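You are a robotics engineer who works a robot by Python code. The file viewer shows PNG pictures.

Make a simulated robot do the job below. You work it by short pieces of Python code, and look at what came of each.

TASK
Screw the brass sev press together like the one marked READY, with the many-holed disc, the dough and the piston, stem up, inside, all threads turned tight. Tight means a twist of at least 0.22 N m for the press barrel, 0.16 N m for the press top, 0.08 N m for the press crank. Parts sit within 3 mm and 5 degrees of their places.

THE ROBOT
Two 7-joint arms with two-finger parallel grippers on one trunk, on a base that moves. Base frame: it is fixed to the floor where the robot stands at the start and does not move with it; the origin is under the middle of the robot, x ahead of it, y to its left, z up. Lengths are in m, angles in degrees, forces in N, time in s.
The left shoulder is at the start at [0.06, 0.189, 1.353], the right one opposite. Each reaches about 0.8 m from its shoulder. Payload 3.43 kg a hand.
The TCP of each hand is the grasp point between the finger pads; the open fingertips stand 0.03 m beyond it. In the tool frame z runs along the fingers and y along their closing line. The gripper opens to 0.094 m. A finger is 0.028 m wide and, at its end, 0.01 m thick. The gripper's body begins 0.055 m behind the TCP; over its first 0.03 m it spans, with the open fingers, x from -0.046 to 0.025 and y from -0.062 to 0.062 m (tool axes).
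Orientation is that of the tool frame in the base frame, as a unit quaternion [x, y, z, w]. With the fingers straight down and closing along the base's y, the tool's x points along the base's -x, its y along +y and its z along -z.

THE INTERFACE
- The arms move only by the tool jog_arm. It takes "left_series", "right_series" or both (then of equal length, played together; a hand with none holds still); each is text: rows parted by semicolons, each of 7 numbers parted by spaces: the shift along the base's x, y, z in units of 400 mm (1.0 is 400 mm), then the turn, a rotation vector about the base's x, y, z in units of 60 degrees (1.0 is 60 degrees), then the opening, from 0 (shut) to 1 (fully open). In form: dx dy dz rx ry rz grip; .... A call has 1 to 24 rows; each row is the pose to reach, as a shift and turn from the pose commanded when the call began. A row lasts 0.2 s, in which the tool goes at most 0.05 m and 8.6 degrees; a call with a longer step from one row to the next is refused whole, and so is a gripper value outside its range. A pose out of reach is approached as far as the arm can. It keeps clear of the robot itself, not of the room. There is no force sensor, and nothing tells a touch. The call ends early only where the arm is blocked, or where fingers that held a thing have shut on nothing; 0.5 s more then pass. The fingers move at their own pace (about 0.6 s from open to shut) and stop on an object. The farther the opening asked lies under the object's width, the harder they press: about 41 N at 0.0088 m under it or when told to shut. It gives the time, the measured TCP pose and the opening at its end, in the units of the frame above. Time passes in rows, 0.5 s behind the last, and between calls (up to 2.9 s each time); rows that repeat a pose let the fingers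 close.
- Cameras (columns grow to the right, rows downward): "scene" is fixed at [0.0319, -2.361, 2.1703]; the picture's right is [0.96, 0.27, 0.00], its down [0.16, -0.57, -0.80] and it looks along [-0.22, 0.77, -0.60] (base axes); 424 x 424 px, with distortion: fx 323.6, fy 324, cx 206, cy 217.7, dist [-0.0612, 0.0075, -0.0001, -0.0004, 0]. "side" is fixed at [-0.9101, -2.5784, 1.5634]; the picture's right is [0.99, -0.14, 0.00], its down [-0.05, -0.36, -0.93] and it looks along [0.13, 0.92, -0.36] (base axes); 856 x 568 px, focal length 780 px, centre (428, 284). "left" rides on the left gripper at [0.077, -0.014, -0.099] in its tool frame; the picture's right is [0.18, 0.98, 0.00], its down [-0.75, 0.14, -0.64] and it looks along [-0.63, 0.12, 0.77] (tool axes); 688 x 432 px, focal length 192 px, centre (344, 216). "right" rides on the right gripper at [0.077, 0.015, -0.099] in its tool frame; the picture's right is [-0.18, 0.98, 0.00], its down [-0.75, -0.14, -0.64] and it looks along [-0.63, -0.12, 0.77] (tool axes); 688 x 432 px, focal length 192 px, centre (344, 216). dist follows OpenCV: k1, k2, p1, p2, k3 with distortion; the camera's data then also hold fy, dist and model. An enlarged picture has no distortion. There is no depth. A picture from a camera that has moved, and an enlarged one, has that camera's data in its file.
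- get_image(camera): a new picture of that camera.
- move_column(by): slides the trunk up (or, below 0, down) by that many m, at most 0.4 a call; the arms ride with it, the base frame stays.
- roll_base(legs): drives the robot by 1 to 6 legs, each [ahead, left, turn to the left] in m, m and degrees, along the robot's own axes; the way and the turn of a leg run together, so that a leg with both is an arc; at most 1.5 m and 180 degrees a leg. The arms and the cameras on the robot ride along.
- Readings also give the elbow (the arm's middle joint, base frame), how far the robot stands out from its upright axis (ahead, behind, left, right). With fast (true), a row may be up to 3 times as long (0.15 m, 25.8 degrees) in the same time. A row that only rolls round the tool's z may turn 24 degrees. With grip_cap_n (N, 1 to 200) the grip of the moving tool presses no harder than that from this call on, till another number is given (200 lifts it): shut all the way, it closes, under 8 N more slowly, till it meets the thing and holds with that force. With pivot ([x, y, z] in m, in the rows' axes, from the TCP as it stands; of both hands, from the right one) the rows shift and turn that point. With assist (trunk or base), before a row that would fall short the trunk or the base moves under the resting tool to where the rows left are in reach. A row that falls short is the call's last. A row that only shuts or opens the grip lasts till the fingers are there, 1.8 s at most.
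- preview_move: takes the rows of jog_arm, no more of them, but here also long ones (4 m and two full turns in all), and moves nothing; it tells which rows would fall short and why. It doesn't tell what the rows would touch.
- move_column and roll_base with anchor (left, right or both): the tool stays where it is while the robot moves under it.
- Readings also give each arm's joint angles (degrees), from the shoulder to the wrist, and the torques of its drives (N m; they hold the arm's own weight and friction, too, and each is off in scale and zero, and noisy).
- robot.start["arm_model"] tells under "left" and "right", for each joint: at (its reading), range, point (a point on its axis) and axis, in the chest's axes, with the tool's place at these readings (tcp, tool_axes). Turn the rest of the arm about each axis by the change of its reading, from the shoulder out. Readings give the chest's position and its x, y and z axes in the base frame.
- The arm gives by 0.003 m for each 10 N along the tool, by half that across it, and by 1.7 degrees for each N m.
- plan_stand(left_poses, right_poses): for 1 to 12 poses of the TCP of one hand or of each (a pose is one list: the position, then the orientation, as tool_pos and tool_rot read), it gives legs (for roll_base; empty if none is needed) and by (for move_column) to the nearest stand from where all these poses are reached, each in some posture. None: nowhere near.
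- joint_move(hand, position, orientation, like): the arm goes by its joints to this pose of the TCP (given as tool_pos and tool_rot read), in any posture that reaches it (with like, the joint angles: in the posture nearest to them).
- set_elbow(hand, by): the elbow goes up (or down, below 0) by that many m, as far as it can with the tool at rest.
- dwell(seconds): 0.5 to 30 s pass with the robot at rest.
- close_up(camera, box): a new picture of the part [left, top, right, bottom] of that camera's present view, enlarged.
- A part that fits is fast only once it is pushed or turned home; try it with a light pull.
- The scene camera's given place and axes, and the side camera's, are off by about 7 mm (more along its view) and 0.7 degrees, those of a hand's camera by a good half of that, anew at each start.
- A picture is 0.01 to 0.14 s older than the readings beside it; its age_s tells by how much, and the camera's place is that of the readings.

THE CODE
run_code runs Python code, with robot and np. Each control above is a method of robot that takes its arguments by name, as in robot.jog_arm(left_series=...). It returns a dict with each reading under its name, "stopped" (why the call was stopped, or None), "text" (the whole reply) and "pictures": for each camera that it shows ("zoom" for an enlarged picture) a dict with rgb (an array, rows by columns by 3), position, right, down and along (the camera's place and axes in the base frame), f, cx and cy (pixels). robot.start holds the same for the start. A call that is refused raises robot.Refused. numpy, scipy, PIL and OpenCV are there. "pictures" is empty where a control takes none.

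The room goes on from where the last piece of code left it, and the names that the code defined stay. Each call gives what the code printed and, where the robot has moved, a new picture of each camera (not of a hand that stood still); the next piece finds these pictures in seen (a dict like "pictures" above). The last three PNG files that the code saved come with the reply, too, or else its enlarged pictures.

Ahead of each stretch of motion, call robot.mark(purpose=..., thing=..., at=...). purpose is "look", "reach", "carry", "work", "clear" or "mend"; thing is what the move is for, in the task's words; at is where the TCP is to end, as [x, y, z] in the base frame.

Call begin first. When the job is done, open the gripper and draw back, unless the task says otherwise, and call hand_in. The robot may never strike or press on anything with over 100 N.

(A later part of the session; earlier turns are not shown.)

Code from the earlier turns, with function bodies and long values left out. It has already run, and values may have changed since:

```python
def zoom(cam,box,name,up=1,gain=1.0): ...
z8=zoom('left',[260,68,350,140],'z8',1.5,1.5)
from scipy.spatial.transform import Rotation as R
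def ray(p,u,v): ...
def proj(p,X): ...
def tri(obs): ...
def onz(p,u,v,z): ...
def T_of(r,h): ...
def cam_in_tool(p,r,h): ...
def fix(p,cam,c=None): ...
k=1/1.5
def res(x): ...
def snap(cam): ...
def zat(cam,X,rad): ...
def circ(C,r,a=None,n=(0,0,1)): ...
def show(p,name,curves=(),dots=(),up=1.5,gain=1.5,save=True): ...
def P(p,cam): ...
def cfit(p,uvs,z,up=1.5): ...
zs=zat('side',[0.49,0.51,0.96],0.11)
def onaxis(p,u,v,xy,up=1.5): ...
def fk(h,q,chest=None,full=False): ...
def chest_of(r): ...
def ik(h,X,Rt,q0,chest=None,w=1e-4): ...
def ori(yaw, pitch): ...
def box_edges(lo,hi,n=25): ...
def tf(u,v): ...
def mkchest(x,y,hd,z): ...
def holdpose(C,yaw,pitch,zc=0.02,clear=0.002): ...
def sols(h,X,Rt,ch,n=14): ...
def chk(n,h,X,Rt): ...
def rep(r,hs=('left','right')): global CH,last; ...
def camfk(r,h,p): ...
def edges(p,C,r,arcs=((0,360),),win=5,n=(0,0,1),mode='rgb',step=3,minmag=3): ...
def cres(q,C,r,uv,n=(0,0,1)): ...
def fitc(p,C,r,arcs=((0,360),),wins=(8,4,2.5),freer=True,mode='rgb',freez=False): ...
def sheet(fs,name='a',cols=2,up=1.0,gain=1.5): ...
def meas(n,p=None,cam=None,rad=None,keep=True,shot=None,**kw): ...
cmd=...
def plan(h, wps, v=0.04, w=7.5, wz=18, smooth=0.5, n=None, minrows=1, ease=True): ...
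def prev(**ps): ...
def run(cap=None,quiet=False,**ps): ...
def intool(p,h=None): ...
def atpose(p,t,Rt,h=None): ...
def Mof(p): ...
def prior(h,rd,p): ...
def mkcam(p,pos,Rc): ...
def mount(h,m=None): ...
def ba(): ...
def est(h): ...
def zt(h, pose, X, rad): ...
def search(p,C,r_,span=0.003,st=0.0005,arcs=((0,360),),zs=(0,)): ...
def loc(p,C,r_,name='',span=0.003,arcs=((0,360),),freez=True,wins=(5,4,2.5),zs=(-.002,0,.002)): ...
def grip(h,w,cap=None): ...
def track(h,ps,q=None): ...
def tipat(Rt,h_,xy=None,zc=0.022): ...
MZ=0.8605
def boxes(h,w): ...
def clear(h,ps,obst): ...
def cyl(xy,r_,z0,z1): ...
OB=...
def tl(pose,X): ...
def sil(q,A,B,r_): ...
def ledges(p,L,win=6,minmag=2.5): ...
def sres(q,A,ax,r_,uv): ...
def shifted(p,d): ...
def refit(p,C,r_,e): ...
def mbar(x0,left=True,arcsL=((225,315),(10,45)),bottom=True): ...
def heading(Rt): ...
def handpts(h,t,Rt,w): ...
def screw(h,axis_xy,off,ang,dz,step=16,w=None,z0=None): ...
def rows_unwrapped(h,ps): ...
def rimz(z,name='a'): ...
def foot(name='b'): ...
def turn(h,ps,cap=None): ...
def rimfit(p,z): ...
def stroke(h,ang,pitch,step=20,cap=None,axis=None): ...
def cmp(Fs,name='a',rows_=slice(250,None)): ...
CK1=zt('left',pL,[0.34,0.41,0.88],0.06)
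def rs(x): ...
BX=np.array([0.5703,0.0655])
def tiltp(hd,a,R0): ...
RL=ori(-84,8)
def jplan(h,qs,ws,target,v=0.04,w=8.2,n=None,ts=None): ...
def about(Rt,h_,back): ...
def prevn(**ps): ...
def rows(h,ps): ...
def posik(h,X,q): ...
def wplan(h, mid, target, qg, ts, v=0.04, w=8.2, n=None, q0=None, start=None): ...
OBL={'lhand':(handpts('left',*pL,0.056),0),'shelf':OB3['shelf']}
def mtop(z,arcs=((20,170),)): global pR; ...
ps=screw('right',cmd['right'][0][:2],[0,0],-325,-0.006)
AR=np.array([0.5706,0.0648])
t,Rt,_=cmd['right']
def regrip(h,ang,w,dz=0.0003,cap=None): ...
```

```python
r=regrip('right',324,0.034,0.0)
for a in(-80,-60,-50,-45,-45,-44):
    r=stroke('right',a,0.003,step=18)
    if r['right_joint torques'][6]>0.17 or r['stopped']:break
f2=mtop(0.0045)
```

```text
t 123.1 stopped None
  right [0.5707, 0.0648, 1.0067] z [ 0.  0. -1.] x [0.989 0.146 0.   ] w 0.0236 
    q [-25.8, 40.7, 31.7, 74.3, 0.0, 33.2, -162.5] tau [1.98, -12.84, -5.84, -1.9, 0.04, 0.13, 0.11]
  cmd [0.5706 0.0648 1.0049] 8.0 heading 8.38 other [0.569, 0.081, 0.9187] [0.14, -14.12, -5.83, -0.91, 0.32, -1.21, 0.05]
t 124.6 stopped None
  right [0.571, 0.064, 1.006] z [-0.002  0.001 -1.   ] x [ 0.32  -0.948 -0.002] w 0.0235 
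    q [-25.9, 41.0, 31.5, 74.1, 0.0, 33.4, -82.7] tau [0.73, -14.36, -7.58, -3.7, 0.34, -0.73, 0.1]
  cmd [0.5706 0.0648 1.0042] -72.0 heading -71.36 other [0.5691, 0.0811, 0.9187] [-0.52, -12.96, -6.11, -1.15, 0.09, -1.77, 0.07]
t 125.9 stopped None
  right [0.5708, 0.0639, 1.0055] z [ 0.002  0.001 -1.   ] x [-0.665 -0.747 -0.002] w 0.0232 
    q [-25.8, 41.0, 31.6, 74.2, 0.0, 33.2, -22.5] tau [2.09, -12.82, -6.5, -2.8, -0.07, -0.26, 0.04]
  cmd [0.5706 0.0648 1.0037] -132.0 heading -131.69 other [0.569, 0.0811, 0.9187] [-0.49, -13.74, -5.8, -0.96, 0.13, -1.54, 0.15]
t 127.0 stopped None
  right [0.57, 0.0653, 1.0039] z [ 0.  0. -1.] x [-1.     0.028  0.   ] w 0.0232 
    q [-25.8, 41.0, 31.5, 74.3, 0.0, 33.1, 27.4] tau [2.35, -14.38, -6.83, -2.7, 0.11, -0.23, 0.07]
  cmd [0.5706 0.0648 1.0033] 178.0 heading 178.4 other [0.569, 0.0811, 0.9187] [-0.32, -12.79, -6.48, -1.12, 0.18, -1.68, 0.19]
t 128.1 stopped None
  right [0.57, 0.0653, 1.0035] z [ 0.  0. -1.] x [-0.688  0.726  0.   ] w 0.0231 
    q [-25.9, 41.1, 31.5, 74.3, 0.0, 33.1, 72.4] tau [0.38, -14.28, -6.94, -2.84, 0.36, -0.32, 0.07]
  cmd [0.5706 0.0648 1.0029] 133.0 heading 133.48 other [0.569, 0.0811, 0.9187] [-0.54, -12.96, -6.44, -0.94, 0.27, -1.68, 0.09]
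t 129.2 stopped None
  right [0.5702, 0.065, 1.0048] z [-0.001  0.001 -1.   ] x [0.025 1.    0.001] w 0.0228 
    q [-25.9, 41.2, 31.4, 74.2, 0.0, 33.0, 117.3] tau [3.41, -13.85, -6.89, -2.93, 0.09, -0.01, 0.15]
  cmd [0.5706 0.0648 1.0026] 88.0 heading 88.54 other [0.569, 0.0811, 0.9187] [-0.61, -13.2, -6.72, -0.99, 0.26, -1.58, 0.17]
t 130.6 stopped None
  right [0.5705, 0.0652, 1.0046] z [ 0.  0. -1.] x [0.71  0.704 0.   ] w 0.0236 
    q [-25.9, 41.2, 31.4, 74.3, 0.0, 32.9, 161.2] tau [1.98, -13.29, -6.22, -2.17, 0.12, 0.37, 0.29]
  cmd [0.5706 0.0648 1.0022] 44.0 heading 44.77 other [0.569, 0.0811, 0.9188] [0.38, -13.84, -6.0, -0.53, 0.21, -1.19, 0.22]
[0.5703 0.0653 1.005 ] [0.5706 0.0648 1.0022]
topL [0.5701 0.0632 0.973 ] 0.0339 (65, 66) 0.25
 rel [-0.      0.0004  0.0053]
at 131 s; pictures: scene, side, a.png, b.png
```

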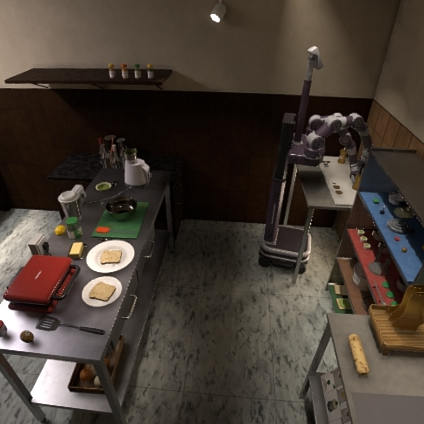

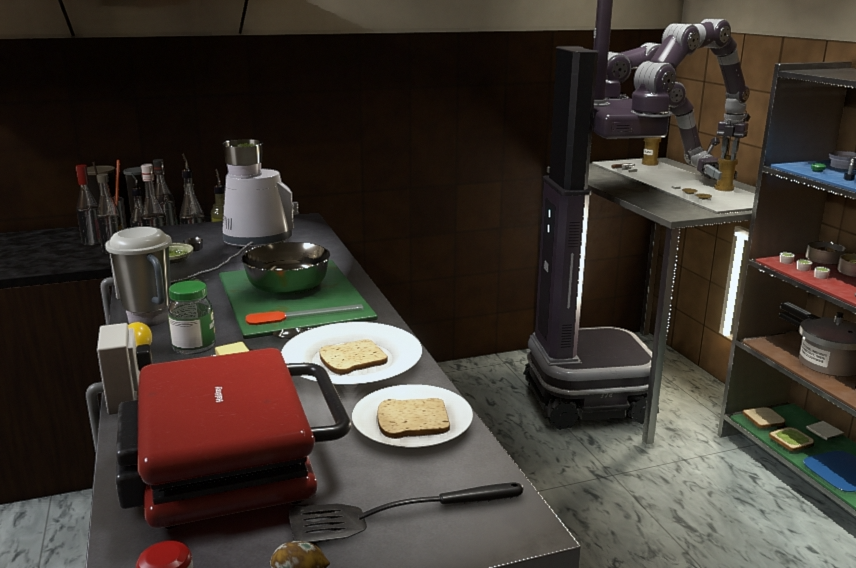

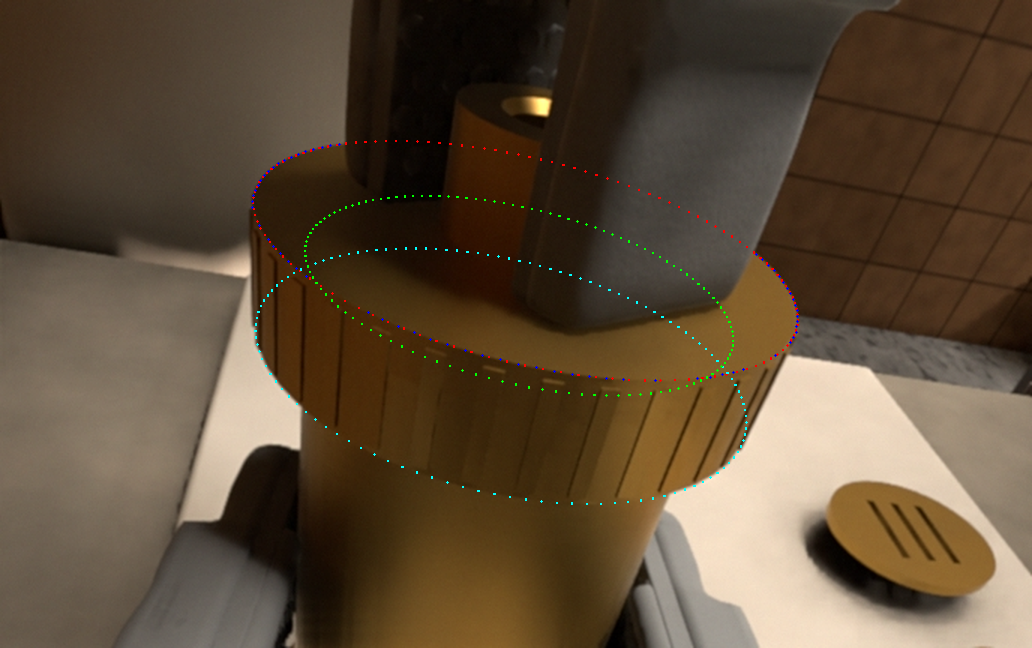

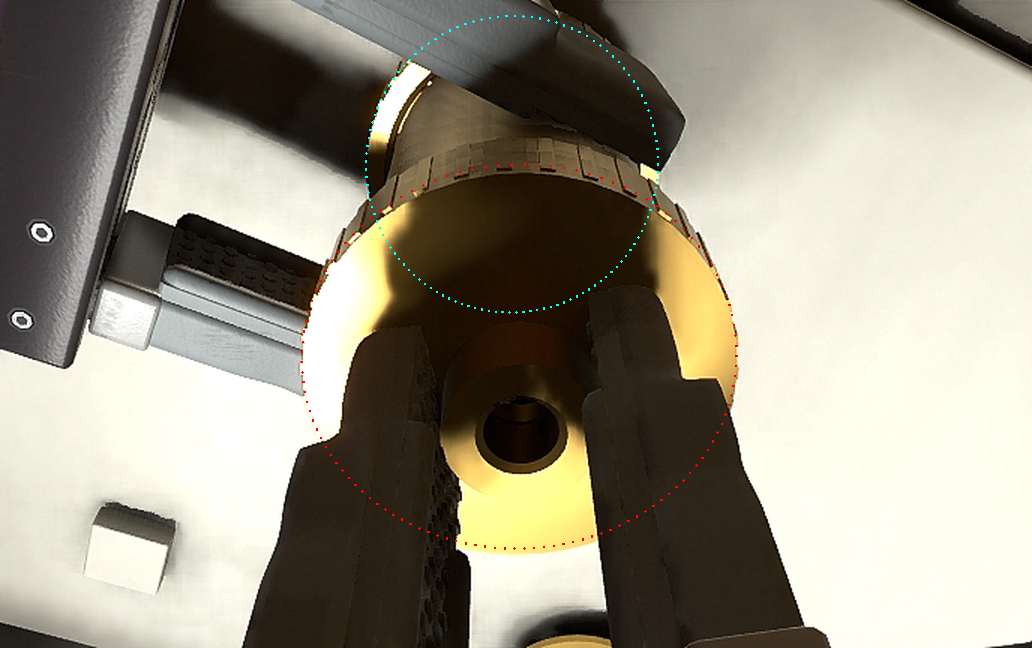

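```python
def side_l():
    snap('left');return robot.close_up(camera='left',box=[295,90,425,170])['pictures']['zoom']
G0=side_l();t,Rt,_=cmd['right'];t=t+[0,0,0.0013]
r=turn('right',[[t,Rt,0],[t,R.from_euler('z',-4,degrees=True)*Rt,0]],cap=41)
G1=side_l();cmp([G0,G1],'a',slice(100,400))
```

```text
t 131.4 stopped None
  right [0.5702, 0.0648, 1.0046] z [ 0.  0. -1.] x [0.76  0.649 0.   ] w 0.0233 
    q [-25.9, 41.1, 31.5, 74.4, 0.0, 32.9, 165.2] tau [1.9, -14.77, -6.9, -2.43, 0.21, 0.37, 0.14]
  cmd [0.5706 0.0648 1.0035] 40.0 heading 40.5 other [0.569, 0.0811, 0.9188] [0.31, -12.94, -6.26, -1.01, 0.42, -1.33, 0.19]
at 131 s; pictures: scene, right, side, a.png
```

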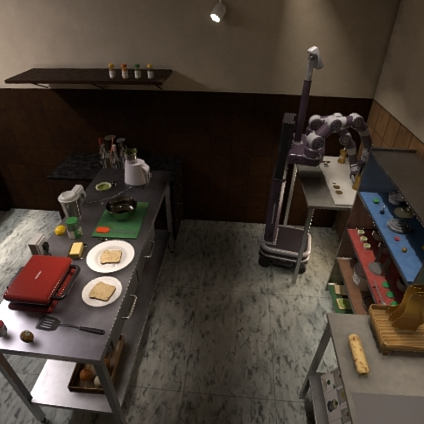

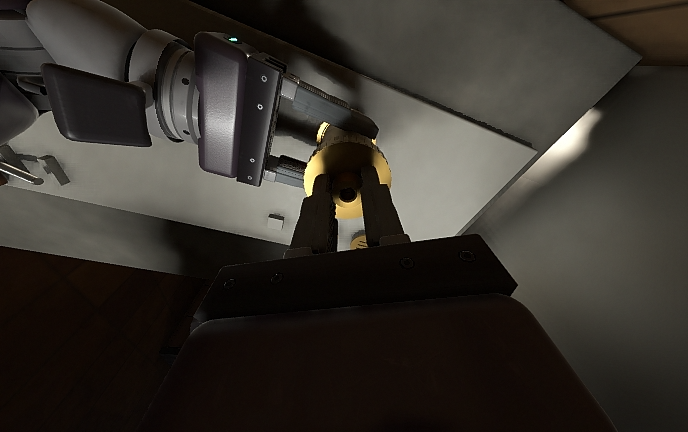

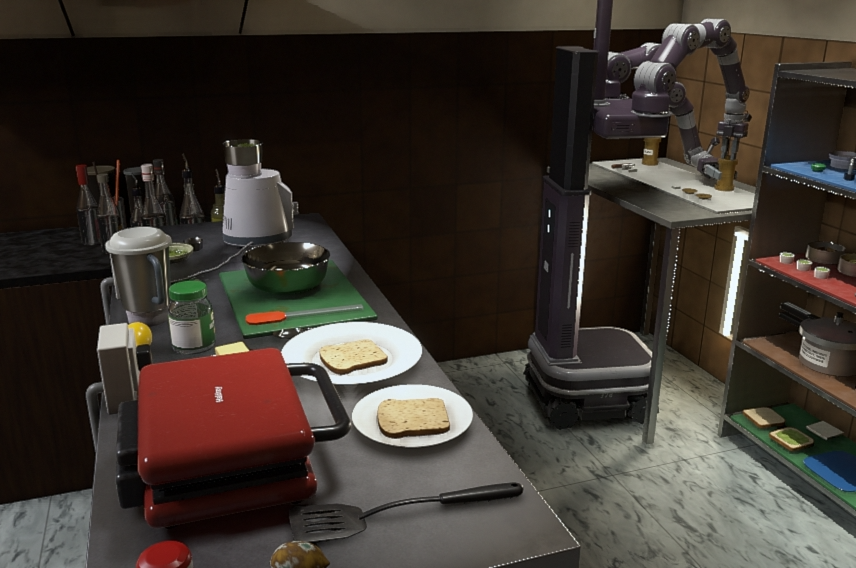

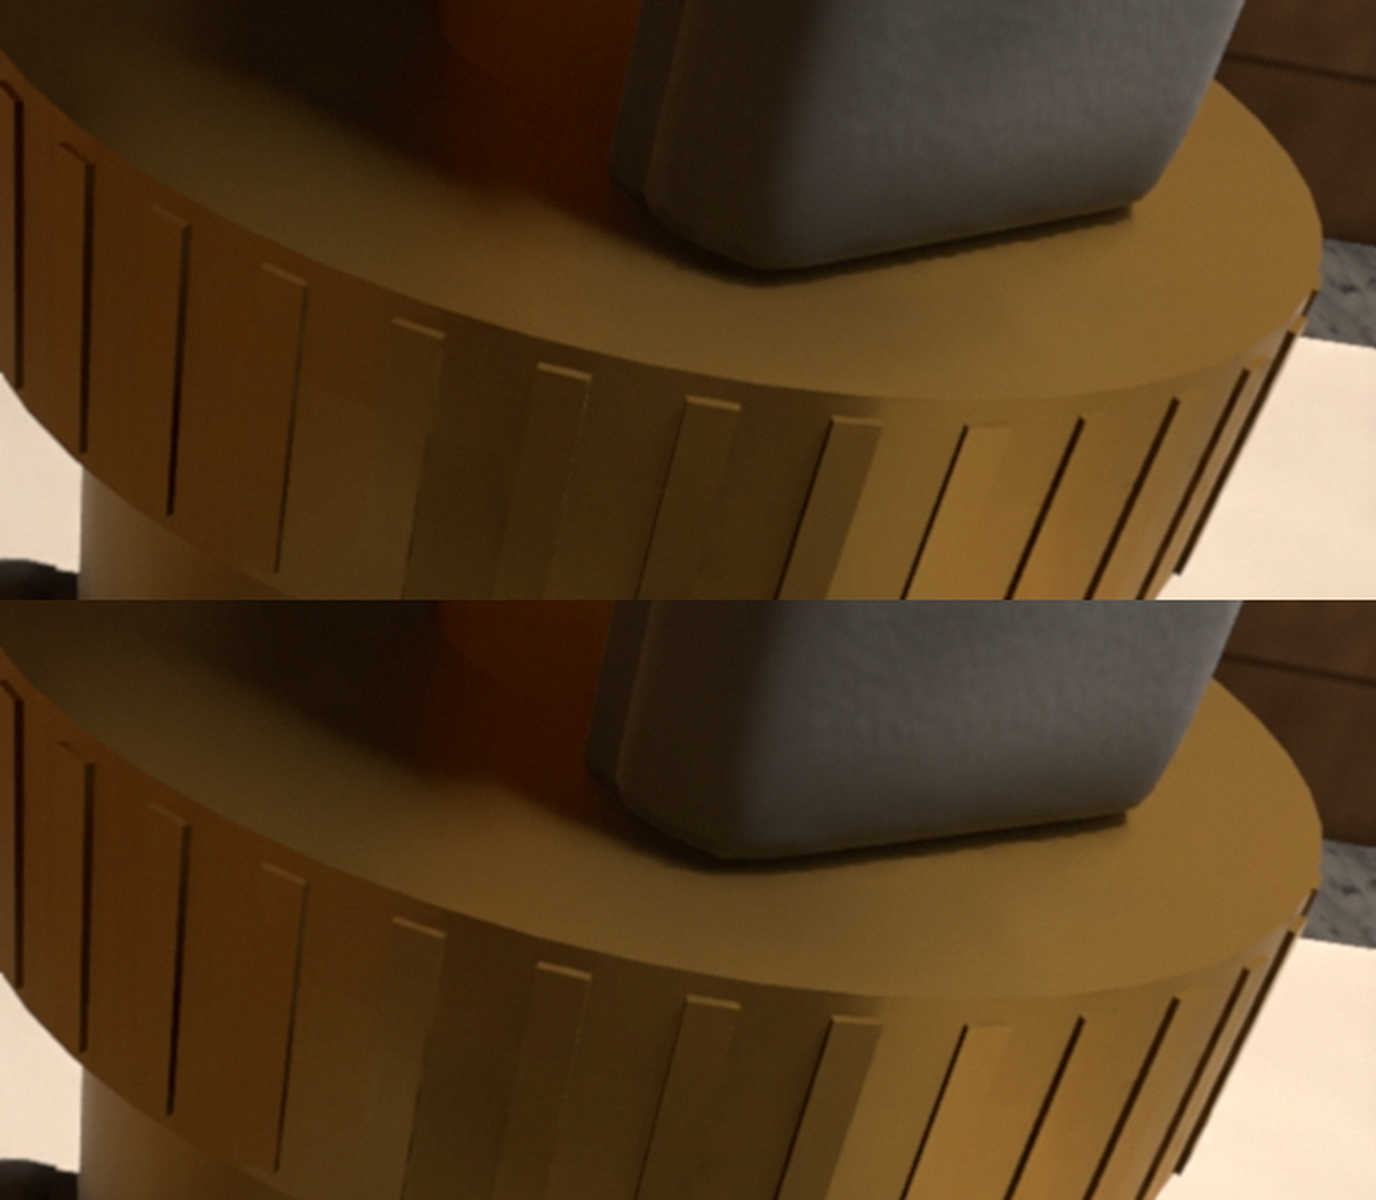

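```python
t,Rt,_=cmd['right'];R2=R.from_euler('z',16,degrees=True)*Rt;R1=R.from_euler('z',8,degrees=True)*Rt
ps=[[t,Rt,0.082],[t+[0,0,-0.005],R1,0.082],[np.r_[t[:2],0.991],R2,0.08],[np.r_[t[:2],0.991],R2,0]]
print(clear('right',ps[:3],OBL))
r=turn('right',ps,cap=25)
assert 0.064<r['right_width']<0.07
for i in range(4):
    r=stroke('right',-2.5,0,step=5)
    if r['right_joint torques'][6]>0.36 or r['stopped']:break
G2=side_l();cmp([G1,G2],'a',slice(100,400))
```

```text
{'lhand': (0.0237, 'f-', 2), 'shelf': (0.2351, 'w2', 2)}
t 133.5 stopped None
  right [0.5707, 0.0644, 0.9913] z [-0.004 -0.005 -1.   ] x [ 0.56   0.829 -0.006] w 0.0671 
    q [-26.0, 43.0, 31.7, 73.4, -0.3, 32.1, 150.2] tau [0.64, -17.32, -8.19, -3.39, 0.33, -0.04, 0.01]
  cmd [0.5706 0.0648 0.991 ] 56.0 heading 55.95 other [0.5688, 0.0814, 0.9182] [-0.53, -13.66, -6.31, -1.44, 0.44, -1.15, 0.09]
t 134.2 stopped None
  right [0.5707, 0.0647, 0.9913] z [ 0.003 -0.001 -1.   ] x [0.577 0.817 0.001] w 0.0671 
    q [-25.9, 42.6, 31.9, 73.7, -0.1, 31.5, 151.3] tau [0.44, -15.04, -7.33, -2.62, 0.9, 0.22, 0.54]
  cmd [0.5706 0.0648 0.991 ] 53.5 heading 54.77 other [0.569, 0.0816, 0.9183] [0.07, -13.66, -5.95, -0.91, 0.61, -1.13, 0.25]
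at 134 s; pictures: scene, right, side, a.png
```

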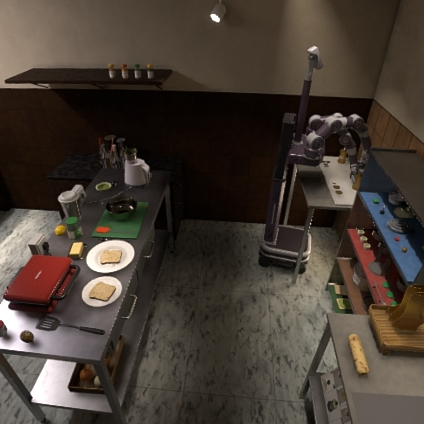

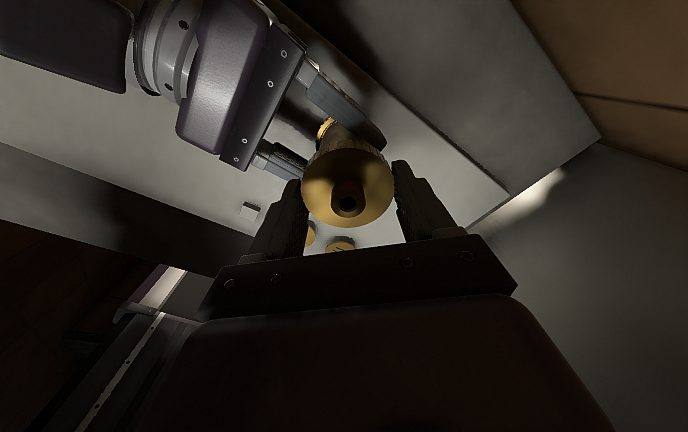

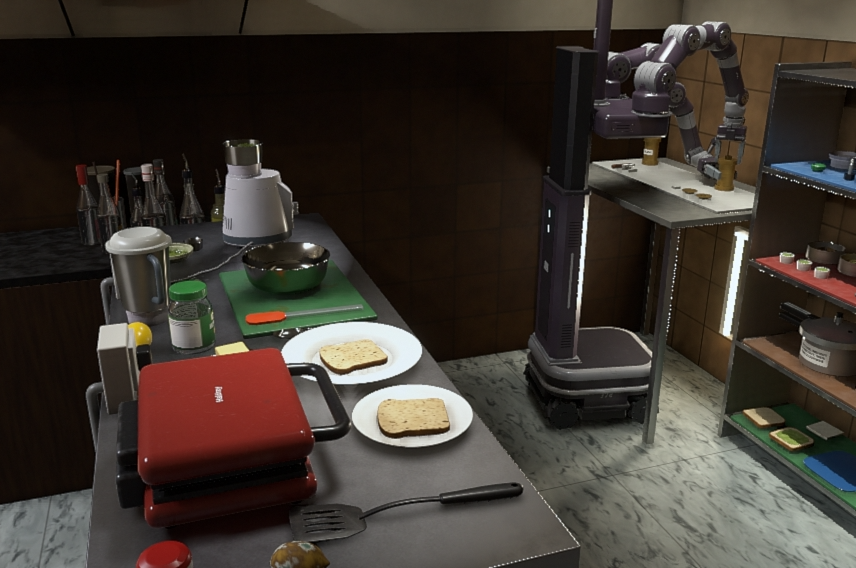

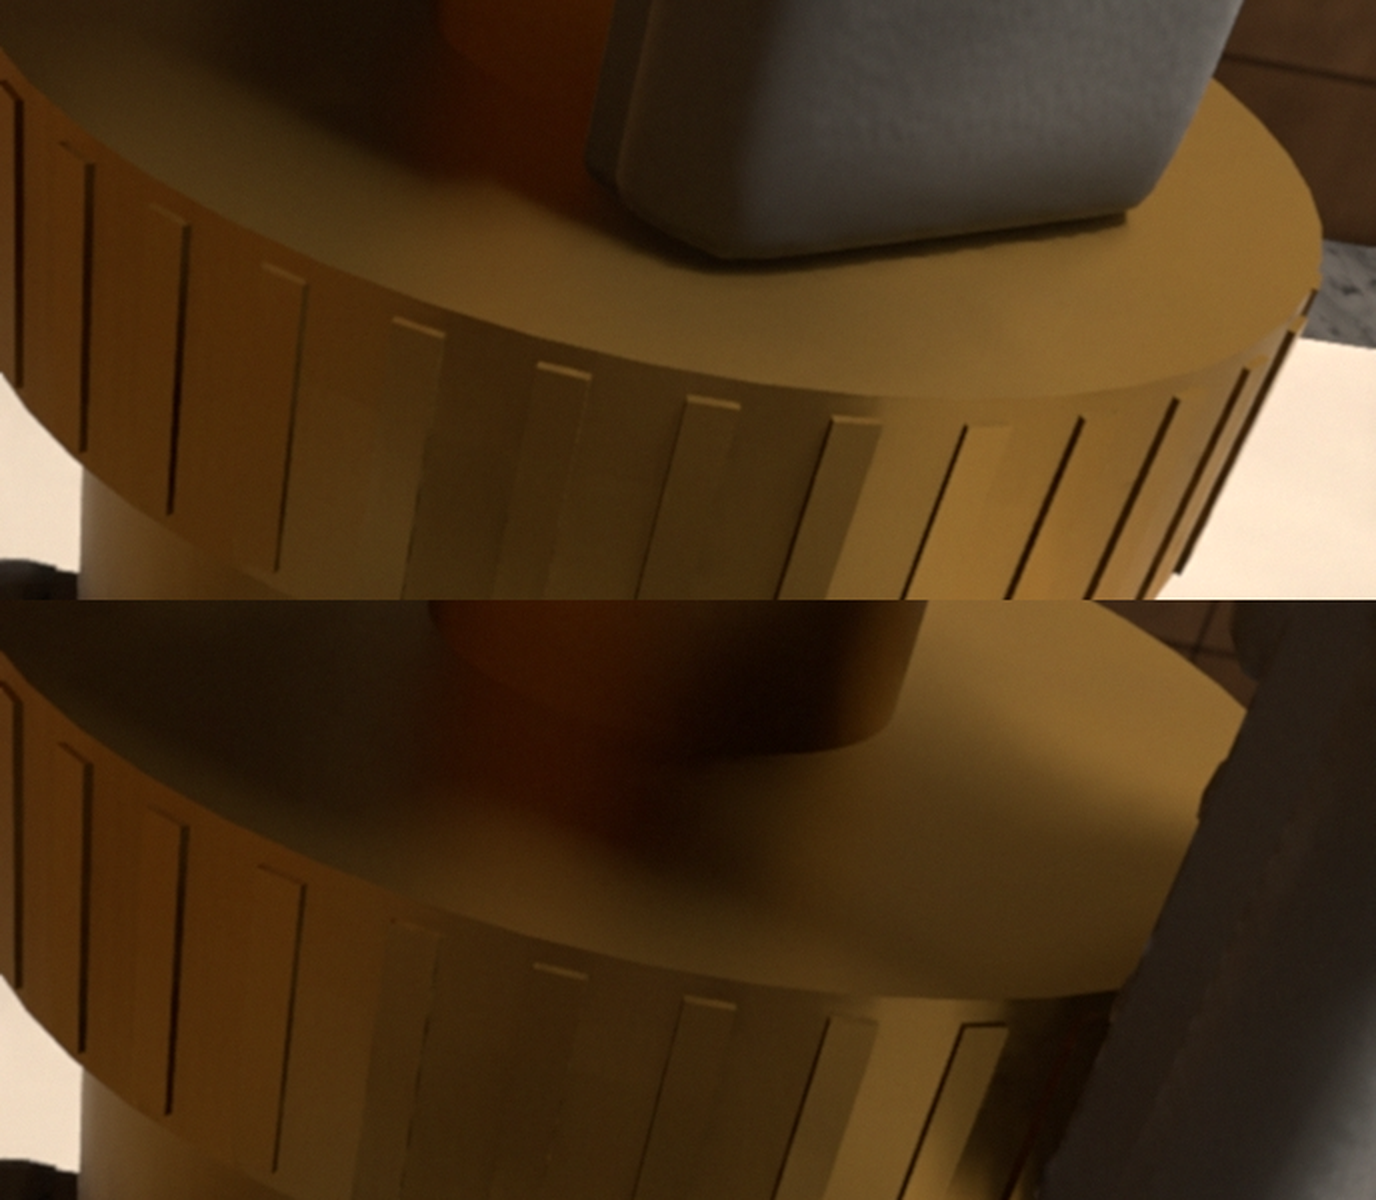

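```python
q8=fix(z8,'left');q8['cam']='raw'
print(tri([(q8,214*k,386*k),(CK1,341*k,213*k)]),tri([(q8,707*k,57*k),(fix(zs,'side'),241*k,660*k)]),onz(q8,738*k,604*k,0.869),onz(CK1,903*k,168*k,0.869))
print('rests',tri([(q8,524*k,474*k),(CK1,640*k,163*k)]),tri([(q8,291*k,477*k),(CK1,441*k,319*k)]))
TIP=tri([(q8,214*k,386*k),(CK1,341*k,213*k)])[0];HC=(onz(q8,707*k,57*k,0.869)+onz(q8,738*k,604*k,0.869))/2;u=(HC-TIP)/np.linalg.norm(HC-TIP)
cy,cp=np.degrees(np.arctan2(u[1],u[0])),np.degrees(np.arccos(u[2]));print(HC,np.linalg.norm(HC-TIP),cy,cp)
RK=ori(cy,cp);GK=HC-u*0.058-RK.apply([0,0,0.023])
st=[cmd['left'][0],RL,0.08]
pl=wplan('left',[(cmd['left'][0]-RL.apply([0,0,0.055])+[0,0,0.005],[14,72,58,27,-100,-84,-156],0.08),([0.47,0.24,0.96],[32,55,70,60,-112,-60,-100],0.06)],(GK-RK.apply([0,0,0.035]),RK,0.04),[55,45,50,90,-125,-14,-5],[0,.15,.5,1],start=st,v=0.03)
print(len(pl));print(track('left',pl).astype(int)[::2])
OB4={'press':(np.vstack([cyl(BX,0.028,MZ,0.967),cyl(BX,0.0345,0.958,0.973),cyl(BX,0.0345,MZ,0.879),cyl(BX,0.012,0.97,0.9865)]),0),'handle':OB['handle'],'ready':OB['ready'],'wall':OB['wall'],'crank':(np.linspace(TIP,HC,20),0.005)}
print(clear('left',pl,OB4),min((t+Rt.apply(np.vstack([box_edges(lo,hi,2) for lo,hi in boxes('left',w_).values()])))[:,2].min()-MZ for t,Rt,w_ in pl))
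sv=list(cmd['right']);cmd['right'][2]=0.08
pr=plan('right',[(sv[0]+[0,0,0.04],None,None),([0.568,0.064,1.138],None,0.05)],v=0.03);cmd['right']=list(pr[-1]);m=len(pl)-len(pr)
pr+=screw('right',pr[-1][0][:2],[0,0],312.5,0,step=312.5/(m-1)+1e-6);cmd['right']=sv;print(len(pr))
print(min(clear('left',[a],{'r':(handpts('right',*b),0)})['r'] for a,b in zip(pl,pr)))
prevn(left=pl,right=pr)
```

```text
(array([0.345 , 0.3772, 0.8957]), [np.float64(0.0005), np.float64(0.0005)]) (array([0.2839, 0.4549, 0.8693]), [np.float64(0.0008), np.float64(0.0008)]) [0.373  0.4719 0.869 ] [0.3724 0.4733 0.869 ]
rests (array([0.3555, 0.4279, 0.8721]), [np.float64(0.0001), np.float64(0.0001)]) (array([0.3636, 0.3847, 0.8752]), [np.float64(0.0004), np.float64(0.0004)])
[0.3288 0.4633 0.869 ] 0.09150581487272563 100.63062905352446 106.94377949927367
28
[[   7   77   57   24  -94  -83 -158    0]
 [  15   69   61   29 -102  -83 -155    0]
 [  19   61   65   37 -105  -80 -143    0]
 [  22   55   66   44 -107  -76 -130    0]
 [  25   50   67   50 -110  -73 -117    0]
 [  28   46   66   57 -113  -70 -103    0]
 [  31   43   65   62 -117  -66  -89    0]
 [  35   41   64   67 -122  -62  -75    0]
 [  39   38   63   73 -126  -57  -61    0]
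 [  43   35   61   78 -131  -51  -47    0]
 [  47   33   59   82 -135  -45  -32    0]
 [  51   32   57   86 -140  -38  -17    0]
 [  54   30   55   90 -142  -30   -5    0]
 [  56   28   56   93 -141  -20    4    0]]
{'press': (0.011, 'f+', 0), 'handle': (0.0063, 'w2', 12), 'ready': (0.0107, 'w2', 14), 'wall': (0.0723, 'cam', 27), 'crank': (0.0145, 'f-', 23)} 0.022353014796703485
28
(0.0373, 'F+', 0)
every row is in reach
at 134 s; pictures: scene, side
```

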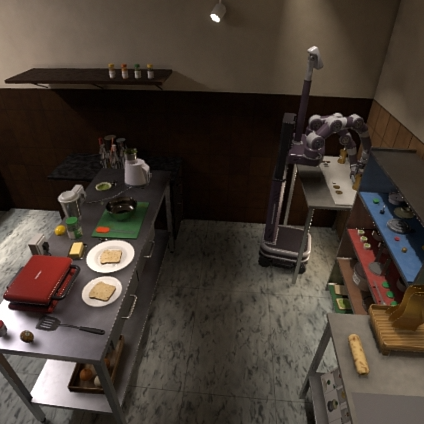

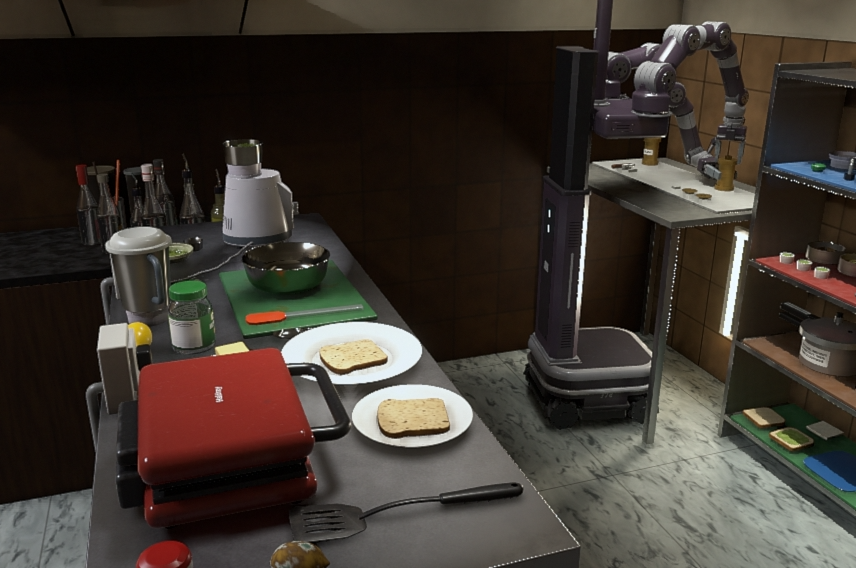

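```python
TIP=np.array([0.3453,0.376,0.892]);u=(HC-TIP)/np.linalg.norm(HC-TIP);cy,cp=np.degrees(np.arctan2(u[1],u[0])),np.degrees(np.arccos(u[2]))
RK=ori(cy,cp);GK=HC-u*0.058-RK.apply([0,0,0.023])
pl=wplan('left',[(cmd['left'][0]-RL.apply([0,0,0.055])+[0,0,0.005],[14,72,58,27,-100,-84,-156],0.08),([0.43,0.19,0.955],[32,55,70,60,-112,-60,-105],0.06),([0.352,0.33,0.955],[48,45,60,80,-125,-35,-45],0.05)],(GK-RK.apply([0,0,0.035]),RK,0.04),[55,45,50,90,-125,-14,-5],[0,.15,.48,.78,1],start=st,v=0.03)
def armclear(h,ps,obst):
    Q=track(h,ps);out={}
    for n_,(Pn,rad) in obst.items():
        out[n_]=round(min(np.linalg.norm(Pn[:,None]-np.linspace(*fk(h,q[:7],None,True)[2][[3,5]],10)[None],axis=2).min() for q in Q)-0.05-rad,3)
    return out
cl=clear('left',pl,OB4);print(len(pl),cl,armclear('left',pl,OB4))
sv=list(cmd['right']);cmd['right'][2]=0.08
pr=plan('right',[(sv[0]+[0,0,0.04],None,None),([0.568,0.064,1.138],None,0.05)],v=0.03);cmd['right']=list(pr[-1]);m=len(pl)-len(pr)
pr+=screw('right',pr[-1][0][:2],[0,0],312.5,0,step=312.5/(m-1)+1e-6);cmd['right']=sv
assert min(cl['handle'][0],cl['ready'][0])>0.025 and cl['press'][0]>0.008 and len(pr)==len(pl)
assert 'every row' in prevn(left=pl,right=pr)['text']
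robot.mark(purpose='clear',thing='press top',at=[0.568,0.064,1.138])
r=run(left=[st],right=[[sv[0],sv[1],0.08]],quiet=True)
pR=est('right');p=zt('right',pR,[*BX,0.98],0.04);ft=loc(p,[*BX,0.973],0.0339,'top');fh=loc(p,ft['C']+[0,0,0.0135],0.0068,'hole',span=0.001,freez=False);show(p,'c',[circ(fh['C'],fh['r'])],gain=2.5)
robot.mark(purpose='reach',thing='press crank',at=[float(x) for x in GK])
r=run(left=pl,right=pr)
pL=est('left');print(pL[0],cmd['left'][0]);CK2=zt('left',pL,HC-u*0.04,0.06)
hd=np.cross(u,[0,0,1]);hd/=np.linalg.norm(hd)
show(CK2,'a',[*sil(CK2,TIP,HC-u*0.009,0.005),*sil(CK2,HC-hd*0.045,HC+hd*0.045,0.008)])
a=zat('side',HC-u*0.04,0.05);show(a,'b',[*sil(fix(a,'side'),TIP,HC-u*0.009,0.005),circ(TIP,0.005,n=u)],up=2)
```

```text
28 {'press': (0.0108, 'f+', 0), 'handle': (0.0522, 'w2', 12), 'ready': (0.0643, 'w2', 14), 'wall': (0.0794, 'cam', 27), 'crank': (0.0229, 'f-', 23)} {'press': np.float64(0.146), 'handle': np.float64(0.074), 'ready': np.float64(0.087), 'wall': np.float64(0.109), 'crank': np.float64(0.116)}
every row is in reach
t 134.9 stopped None
top [0.5702 0.0653 0.9732] 0.0339 (96, 103) 0.19
hole [0.5704 0.0656 0.9867] 0.0068 (78, 78) 0.18
t 142.5 stopped None
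  left [0.337, 0.4196, 0.9396] z [ 0.049 -0.245 -0.968] x [-0.177  0.952 -0.25 ] w 0.0396 
    q [54.8, 31.0, 49.8, 101.0, -127.6, -13.3, -6.8] tau [-0.59, -10.58, -6.65, 0.93, -0.11, -0.3, 0.08]
  right [0.5673, 0.0648, 1.1384] z [ 0.002  0.    -1.   ] x [0.994 0.106 0.002] w 0.0501 
    q [-25.8, 25.8, 25.4, 80.6, -0.1, 48.0, -160.2] tau [0.94, -14.7, -8.53, -4.34, 0.16, 0.03, 0.07]
[0.3365 0.4202 0.9407] [0.3366 0.4224 0.9397]
at 143 s; pictures: scene, right, left, side, c.png, a.png, b.png
```

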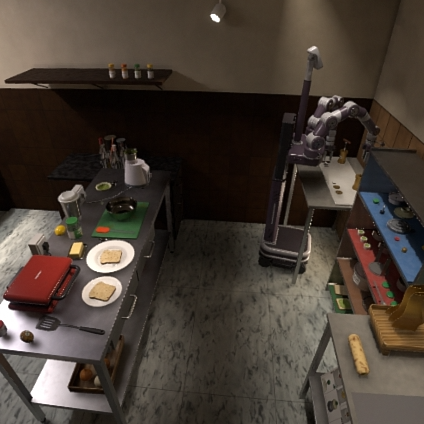

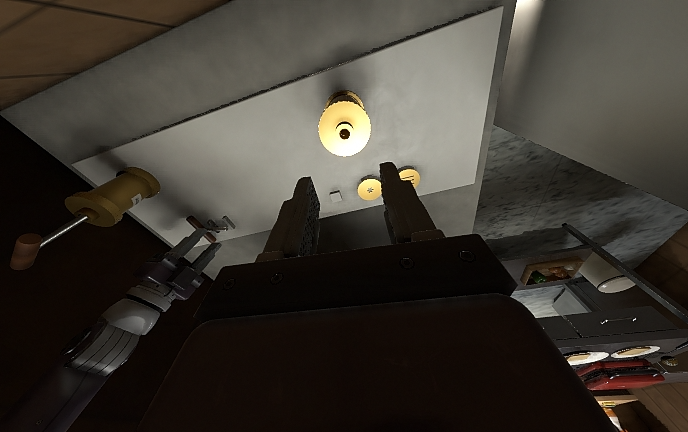

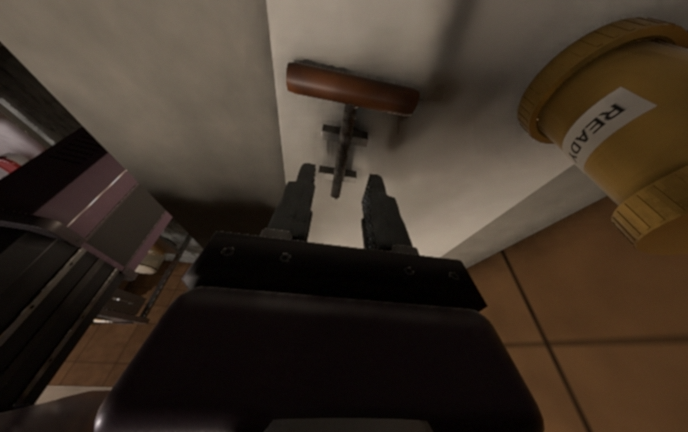

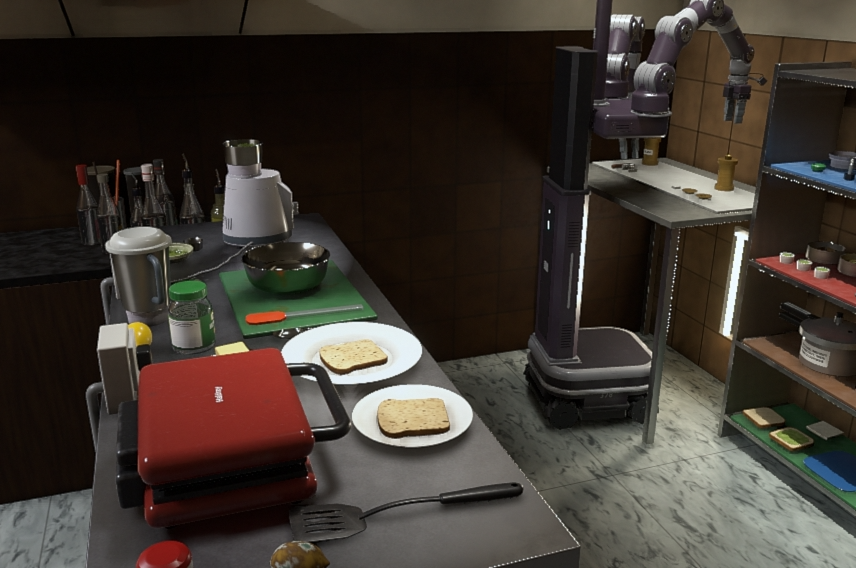

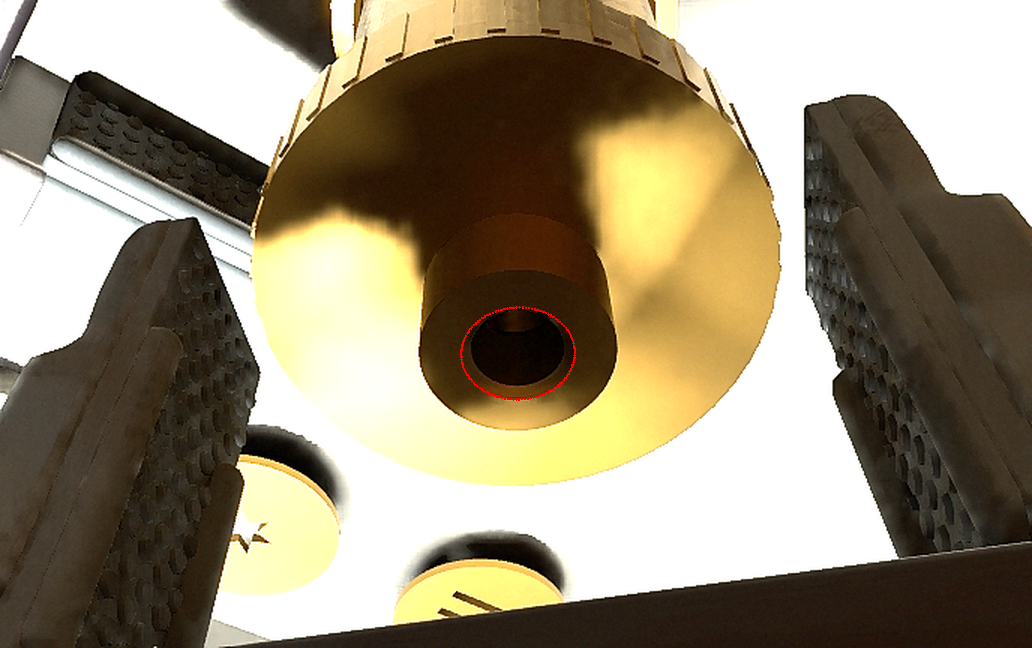

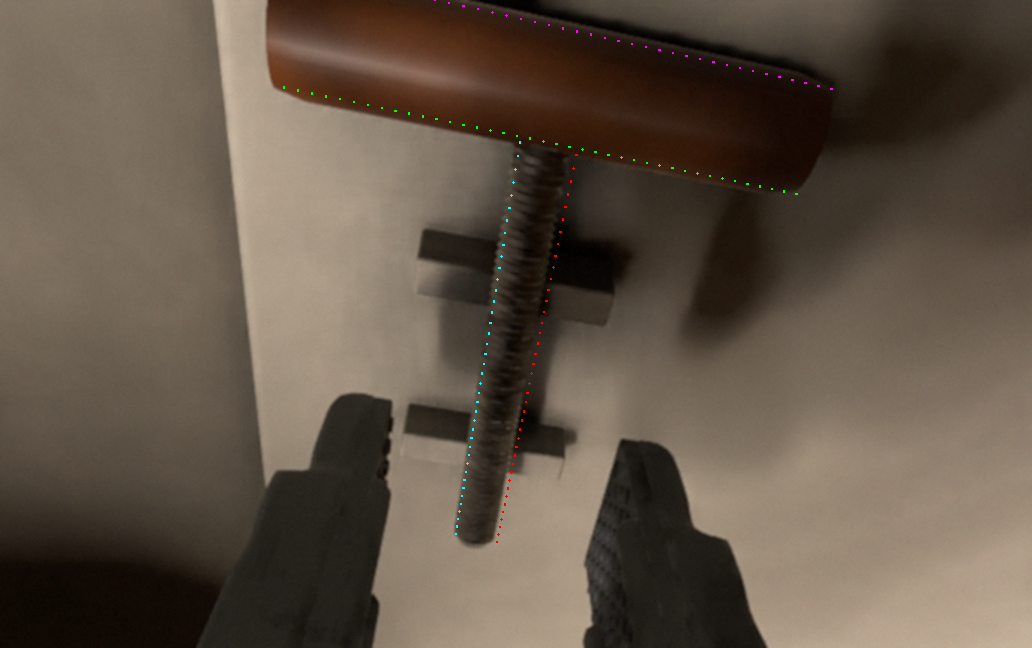

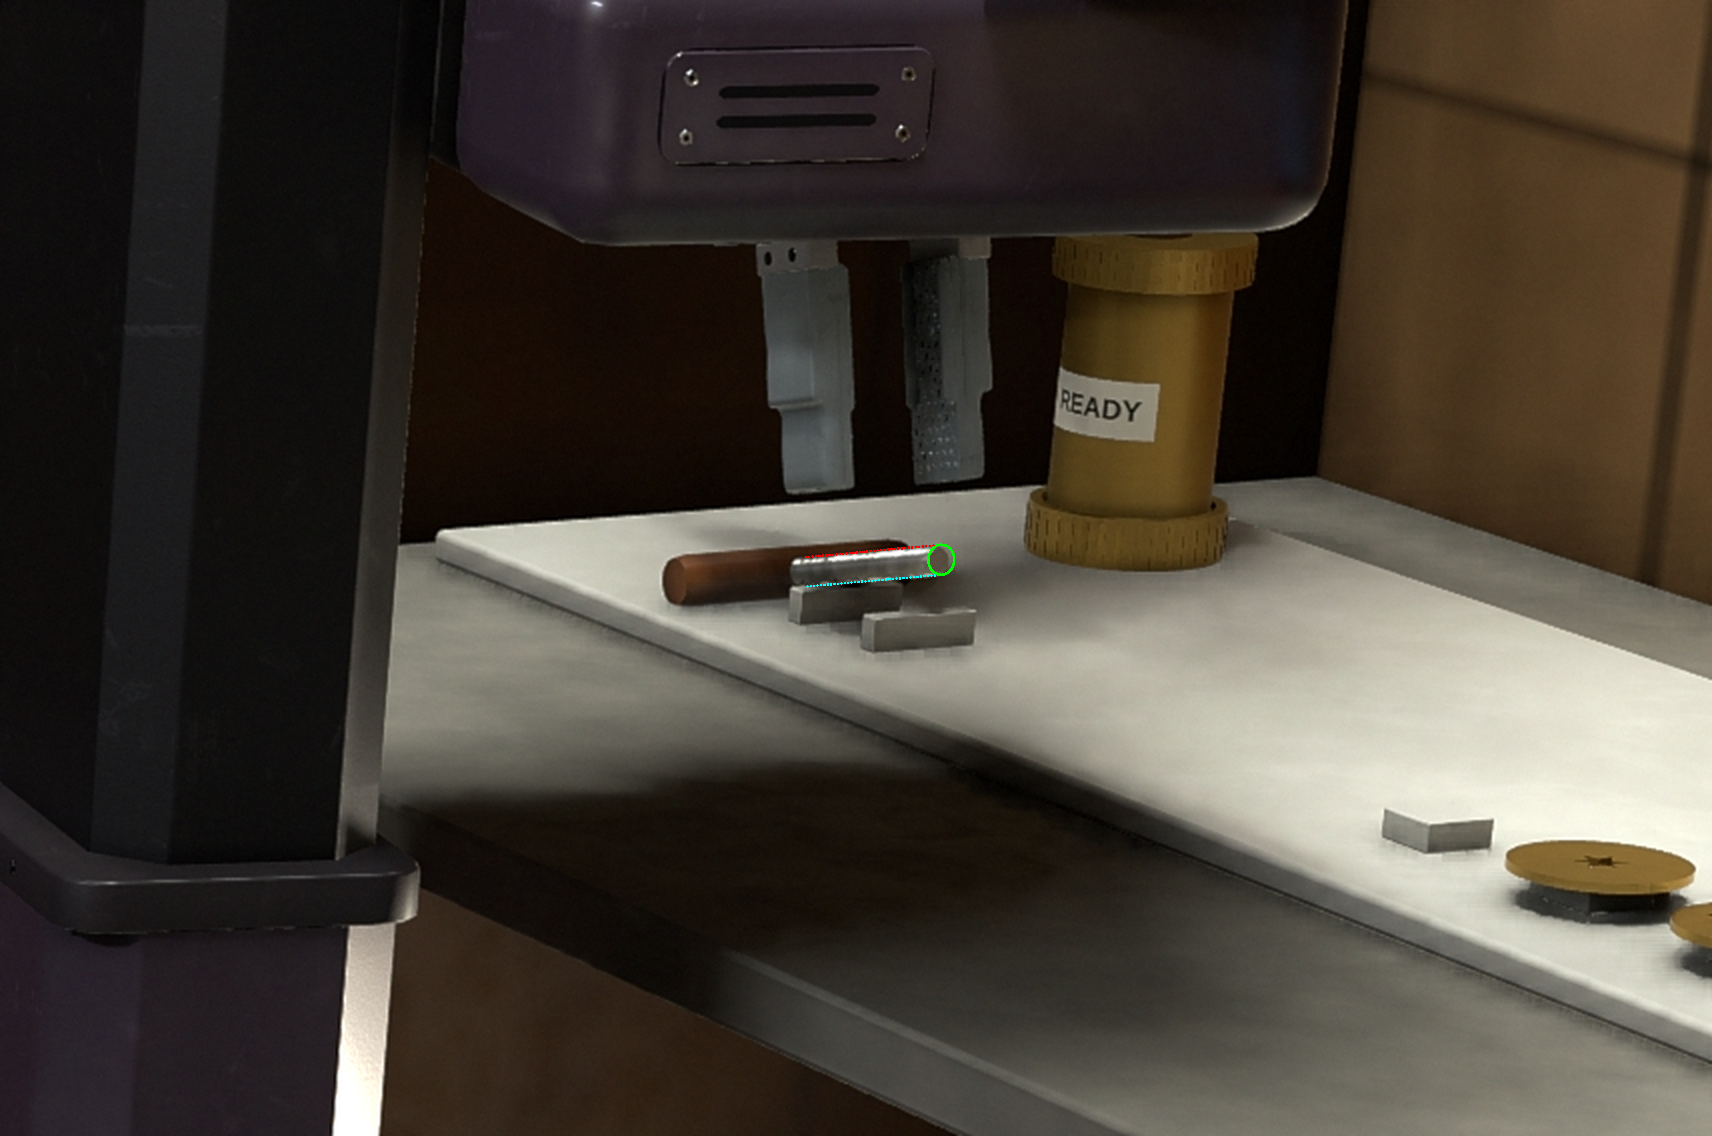

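```python
r=run(left=plan('left',[(GK+[-0.0009,0,-0.0003],None,0.024)],v=0.012))
r=grip('left',0,cap=25)
pL=est('left');print(pL[0],cmd['left'][0]);CK3=zt('left',pL,HC-u*0.025,0.06)
show(CK3,'a',[*sil(CK3,TIP,HC-u*0.009,0.005),*sil(CK3,HC-hd*0.045,HC+hd*0.045,0.0085)],gain=2)
a=zat('side',HC-u*0.04,0.05);show(a,'b',up=2)
kt,kh=tl(pL,TIP),tl(pL,HC);print(kt,kh)
RH=ori(-84,0);HO=np.array([0.5695,0.0645,0.9985])-RH.apply([kt[0],0,kt[2]]);print(HO)
t=cmd['left'][0]
pl=wplan('left',[(t-RK.apply([0,0,0.03])+[0,-0.008,0],[54,32,50,99,-128,-16,-10],0),([0.352,0.33,0.985],[48,40,60,80,-125,-38,-45],0),([0.43,0.19,1.04],[32,40,70,62,-112,-64,-105],0),(HO+[-0.05,0.03,0.018],[14,45,75,35,-98,-82,-143],0)],(HO,RH,0),[6,52,75,28,-90,-88,-155],[0,.1,.28,.58,.84,1],v=0.03)
print(len(pl));print(track('left',pl).astype(int)[::3])
pR=est('right');OB4['rhand']=(handpts('right',*pR,0.05),0)
print(clear('left',[[a,b,0.01] for a,b,c in pl],OB4))
KP=np.vstack([np.linspace([kt[0],0,kt[2]],[kh[0],0,kh[2]],15),np.linspace([kh[0],-.045,kh[2]],[kh[0],.045,kh[2]],15)])
for n_ in('press','handle','ready','rhand'):print(n_,min(np.linalg.norm((a+b.apply(KP))[:,None]-OB4[n_][0][None],axis=2).min() for a,b,c in pl))
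print([round((a+b.apply(KP))[:,2].min()-MZ,3) for a,b,c in pl[:8]])
prevn(left=pl)
```

```text
t 143.8 stopped None
  left [0.3377, 0.4125, 0.906] z [ 0.046 -0.252 -0.967] x [-0.176  0.95  -0.256] w 0.0257 
    q [53.7, 34.2, 56.9, 92.4, -122.0, -12.6, -11.6] tau [-0.01, -10.57, -6.81, 1.18, -0.09, -0.23, 0.08]
t 145.1 stopped None
  left [0.3383, 0.4124, 0.907] z [ 0.045 -0.247 -0.968] x [-0.177  0.952 -0.251] w 0.0084 
    q [53.3, 33.8, 57.3, 92.3, -121.4, -12.2, -11.7] tau [-0.51, -9.84, -6.35, 1.18, -0.2, -0.33, 0.16]
[0.338  0.4119 0.9073] [0.3373 0.4137 0.9055]
[-0.0317  0.0006  0.0239] [0.06   0.0005 0.0241]
[0.567  0.0883 1.0302]
27
[[  54   32   56   94 -123  -13  -13    0]
 [  57   25   57   99 -128  -29  -26    0]
 [  55   18   65   97 -123  -39  -50    0]
 [  48   13   71   96 -119  -47  -69    0]
 [  38   12   74   91 -117  -55  -86    0]
 [  29   13   77   84 -113  -62 -102    0]
 [  22   16   80   74 -107  -69 -122    0]
 [  16   22   82   62 -100  -76 -141    0]
 [   9   39   78   44  -94  -86 -156    0]]
{'press': (0.0293, 'F+', 26), 'handle': (0.0846, 'cam', 10), 'ready': (0.0776, 'body', 0), 'wall': (0.0849, 'cam', 1), 'crank': (-0.0003, 'f+', 0), 'rhand': (0.0524, 'F-', 24)}
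press 0.012222097349680335
handle 0.18069247333793084
ready 0.0774358984680696
rhand 0.010467127417153131
[np.float64(0.02), np.float64(0.04), np.float64(0.045), np.float64(0.049), np.float64(0.052), np.float64(0.056), np.float64(0.062), np.float64(0.07)]
every row is in reach
at 145 s; pictures: scene, left, side, a.png, b.png
```

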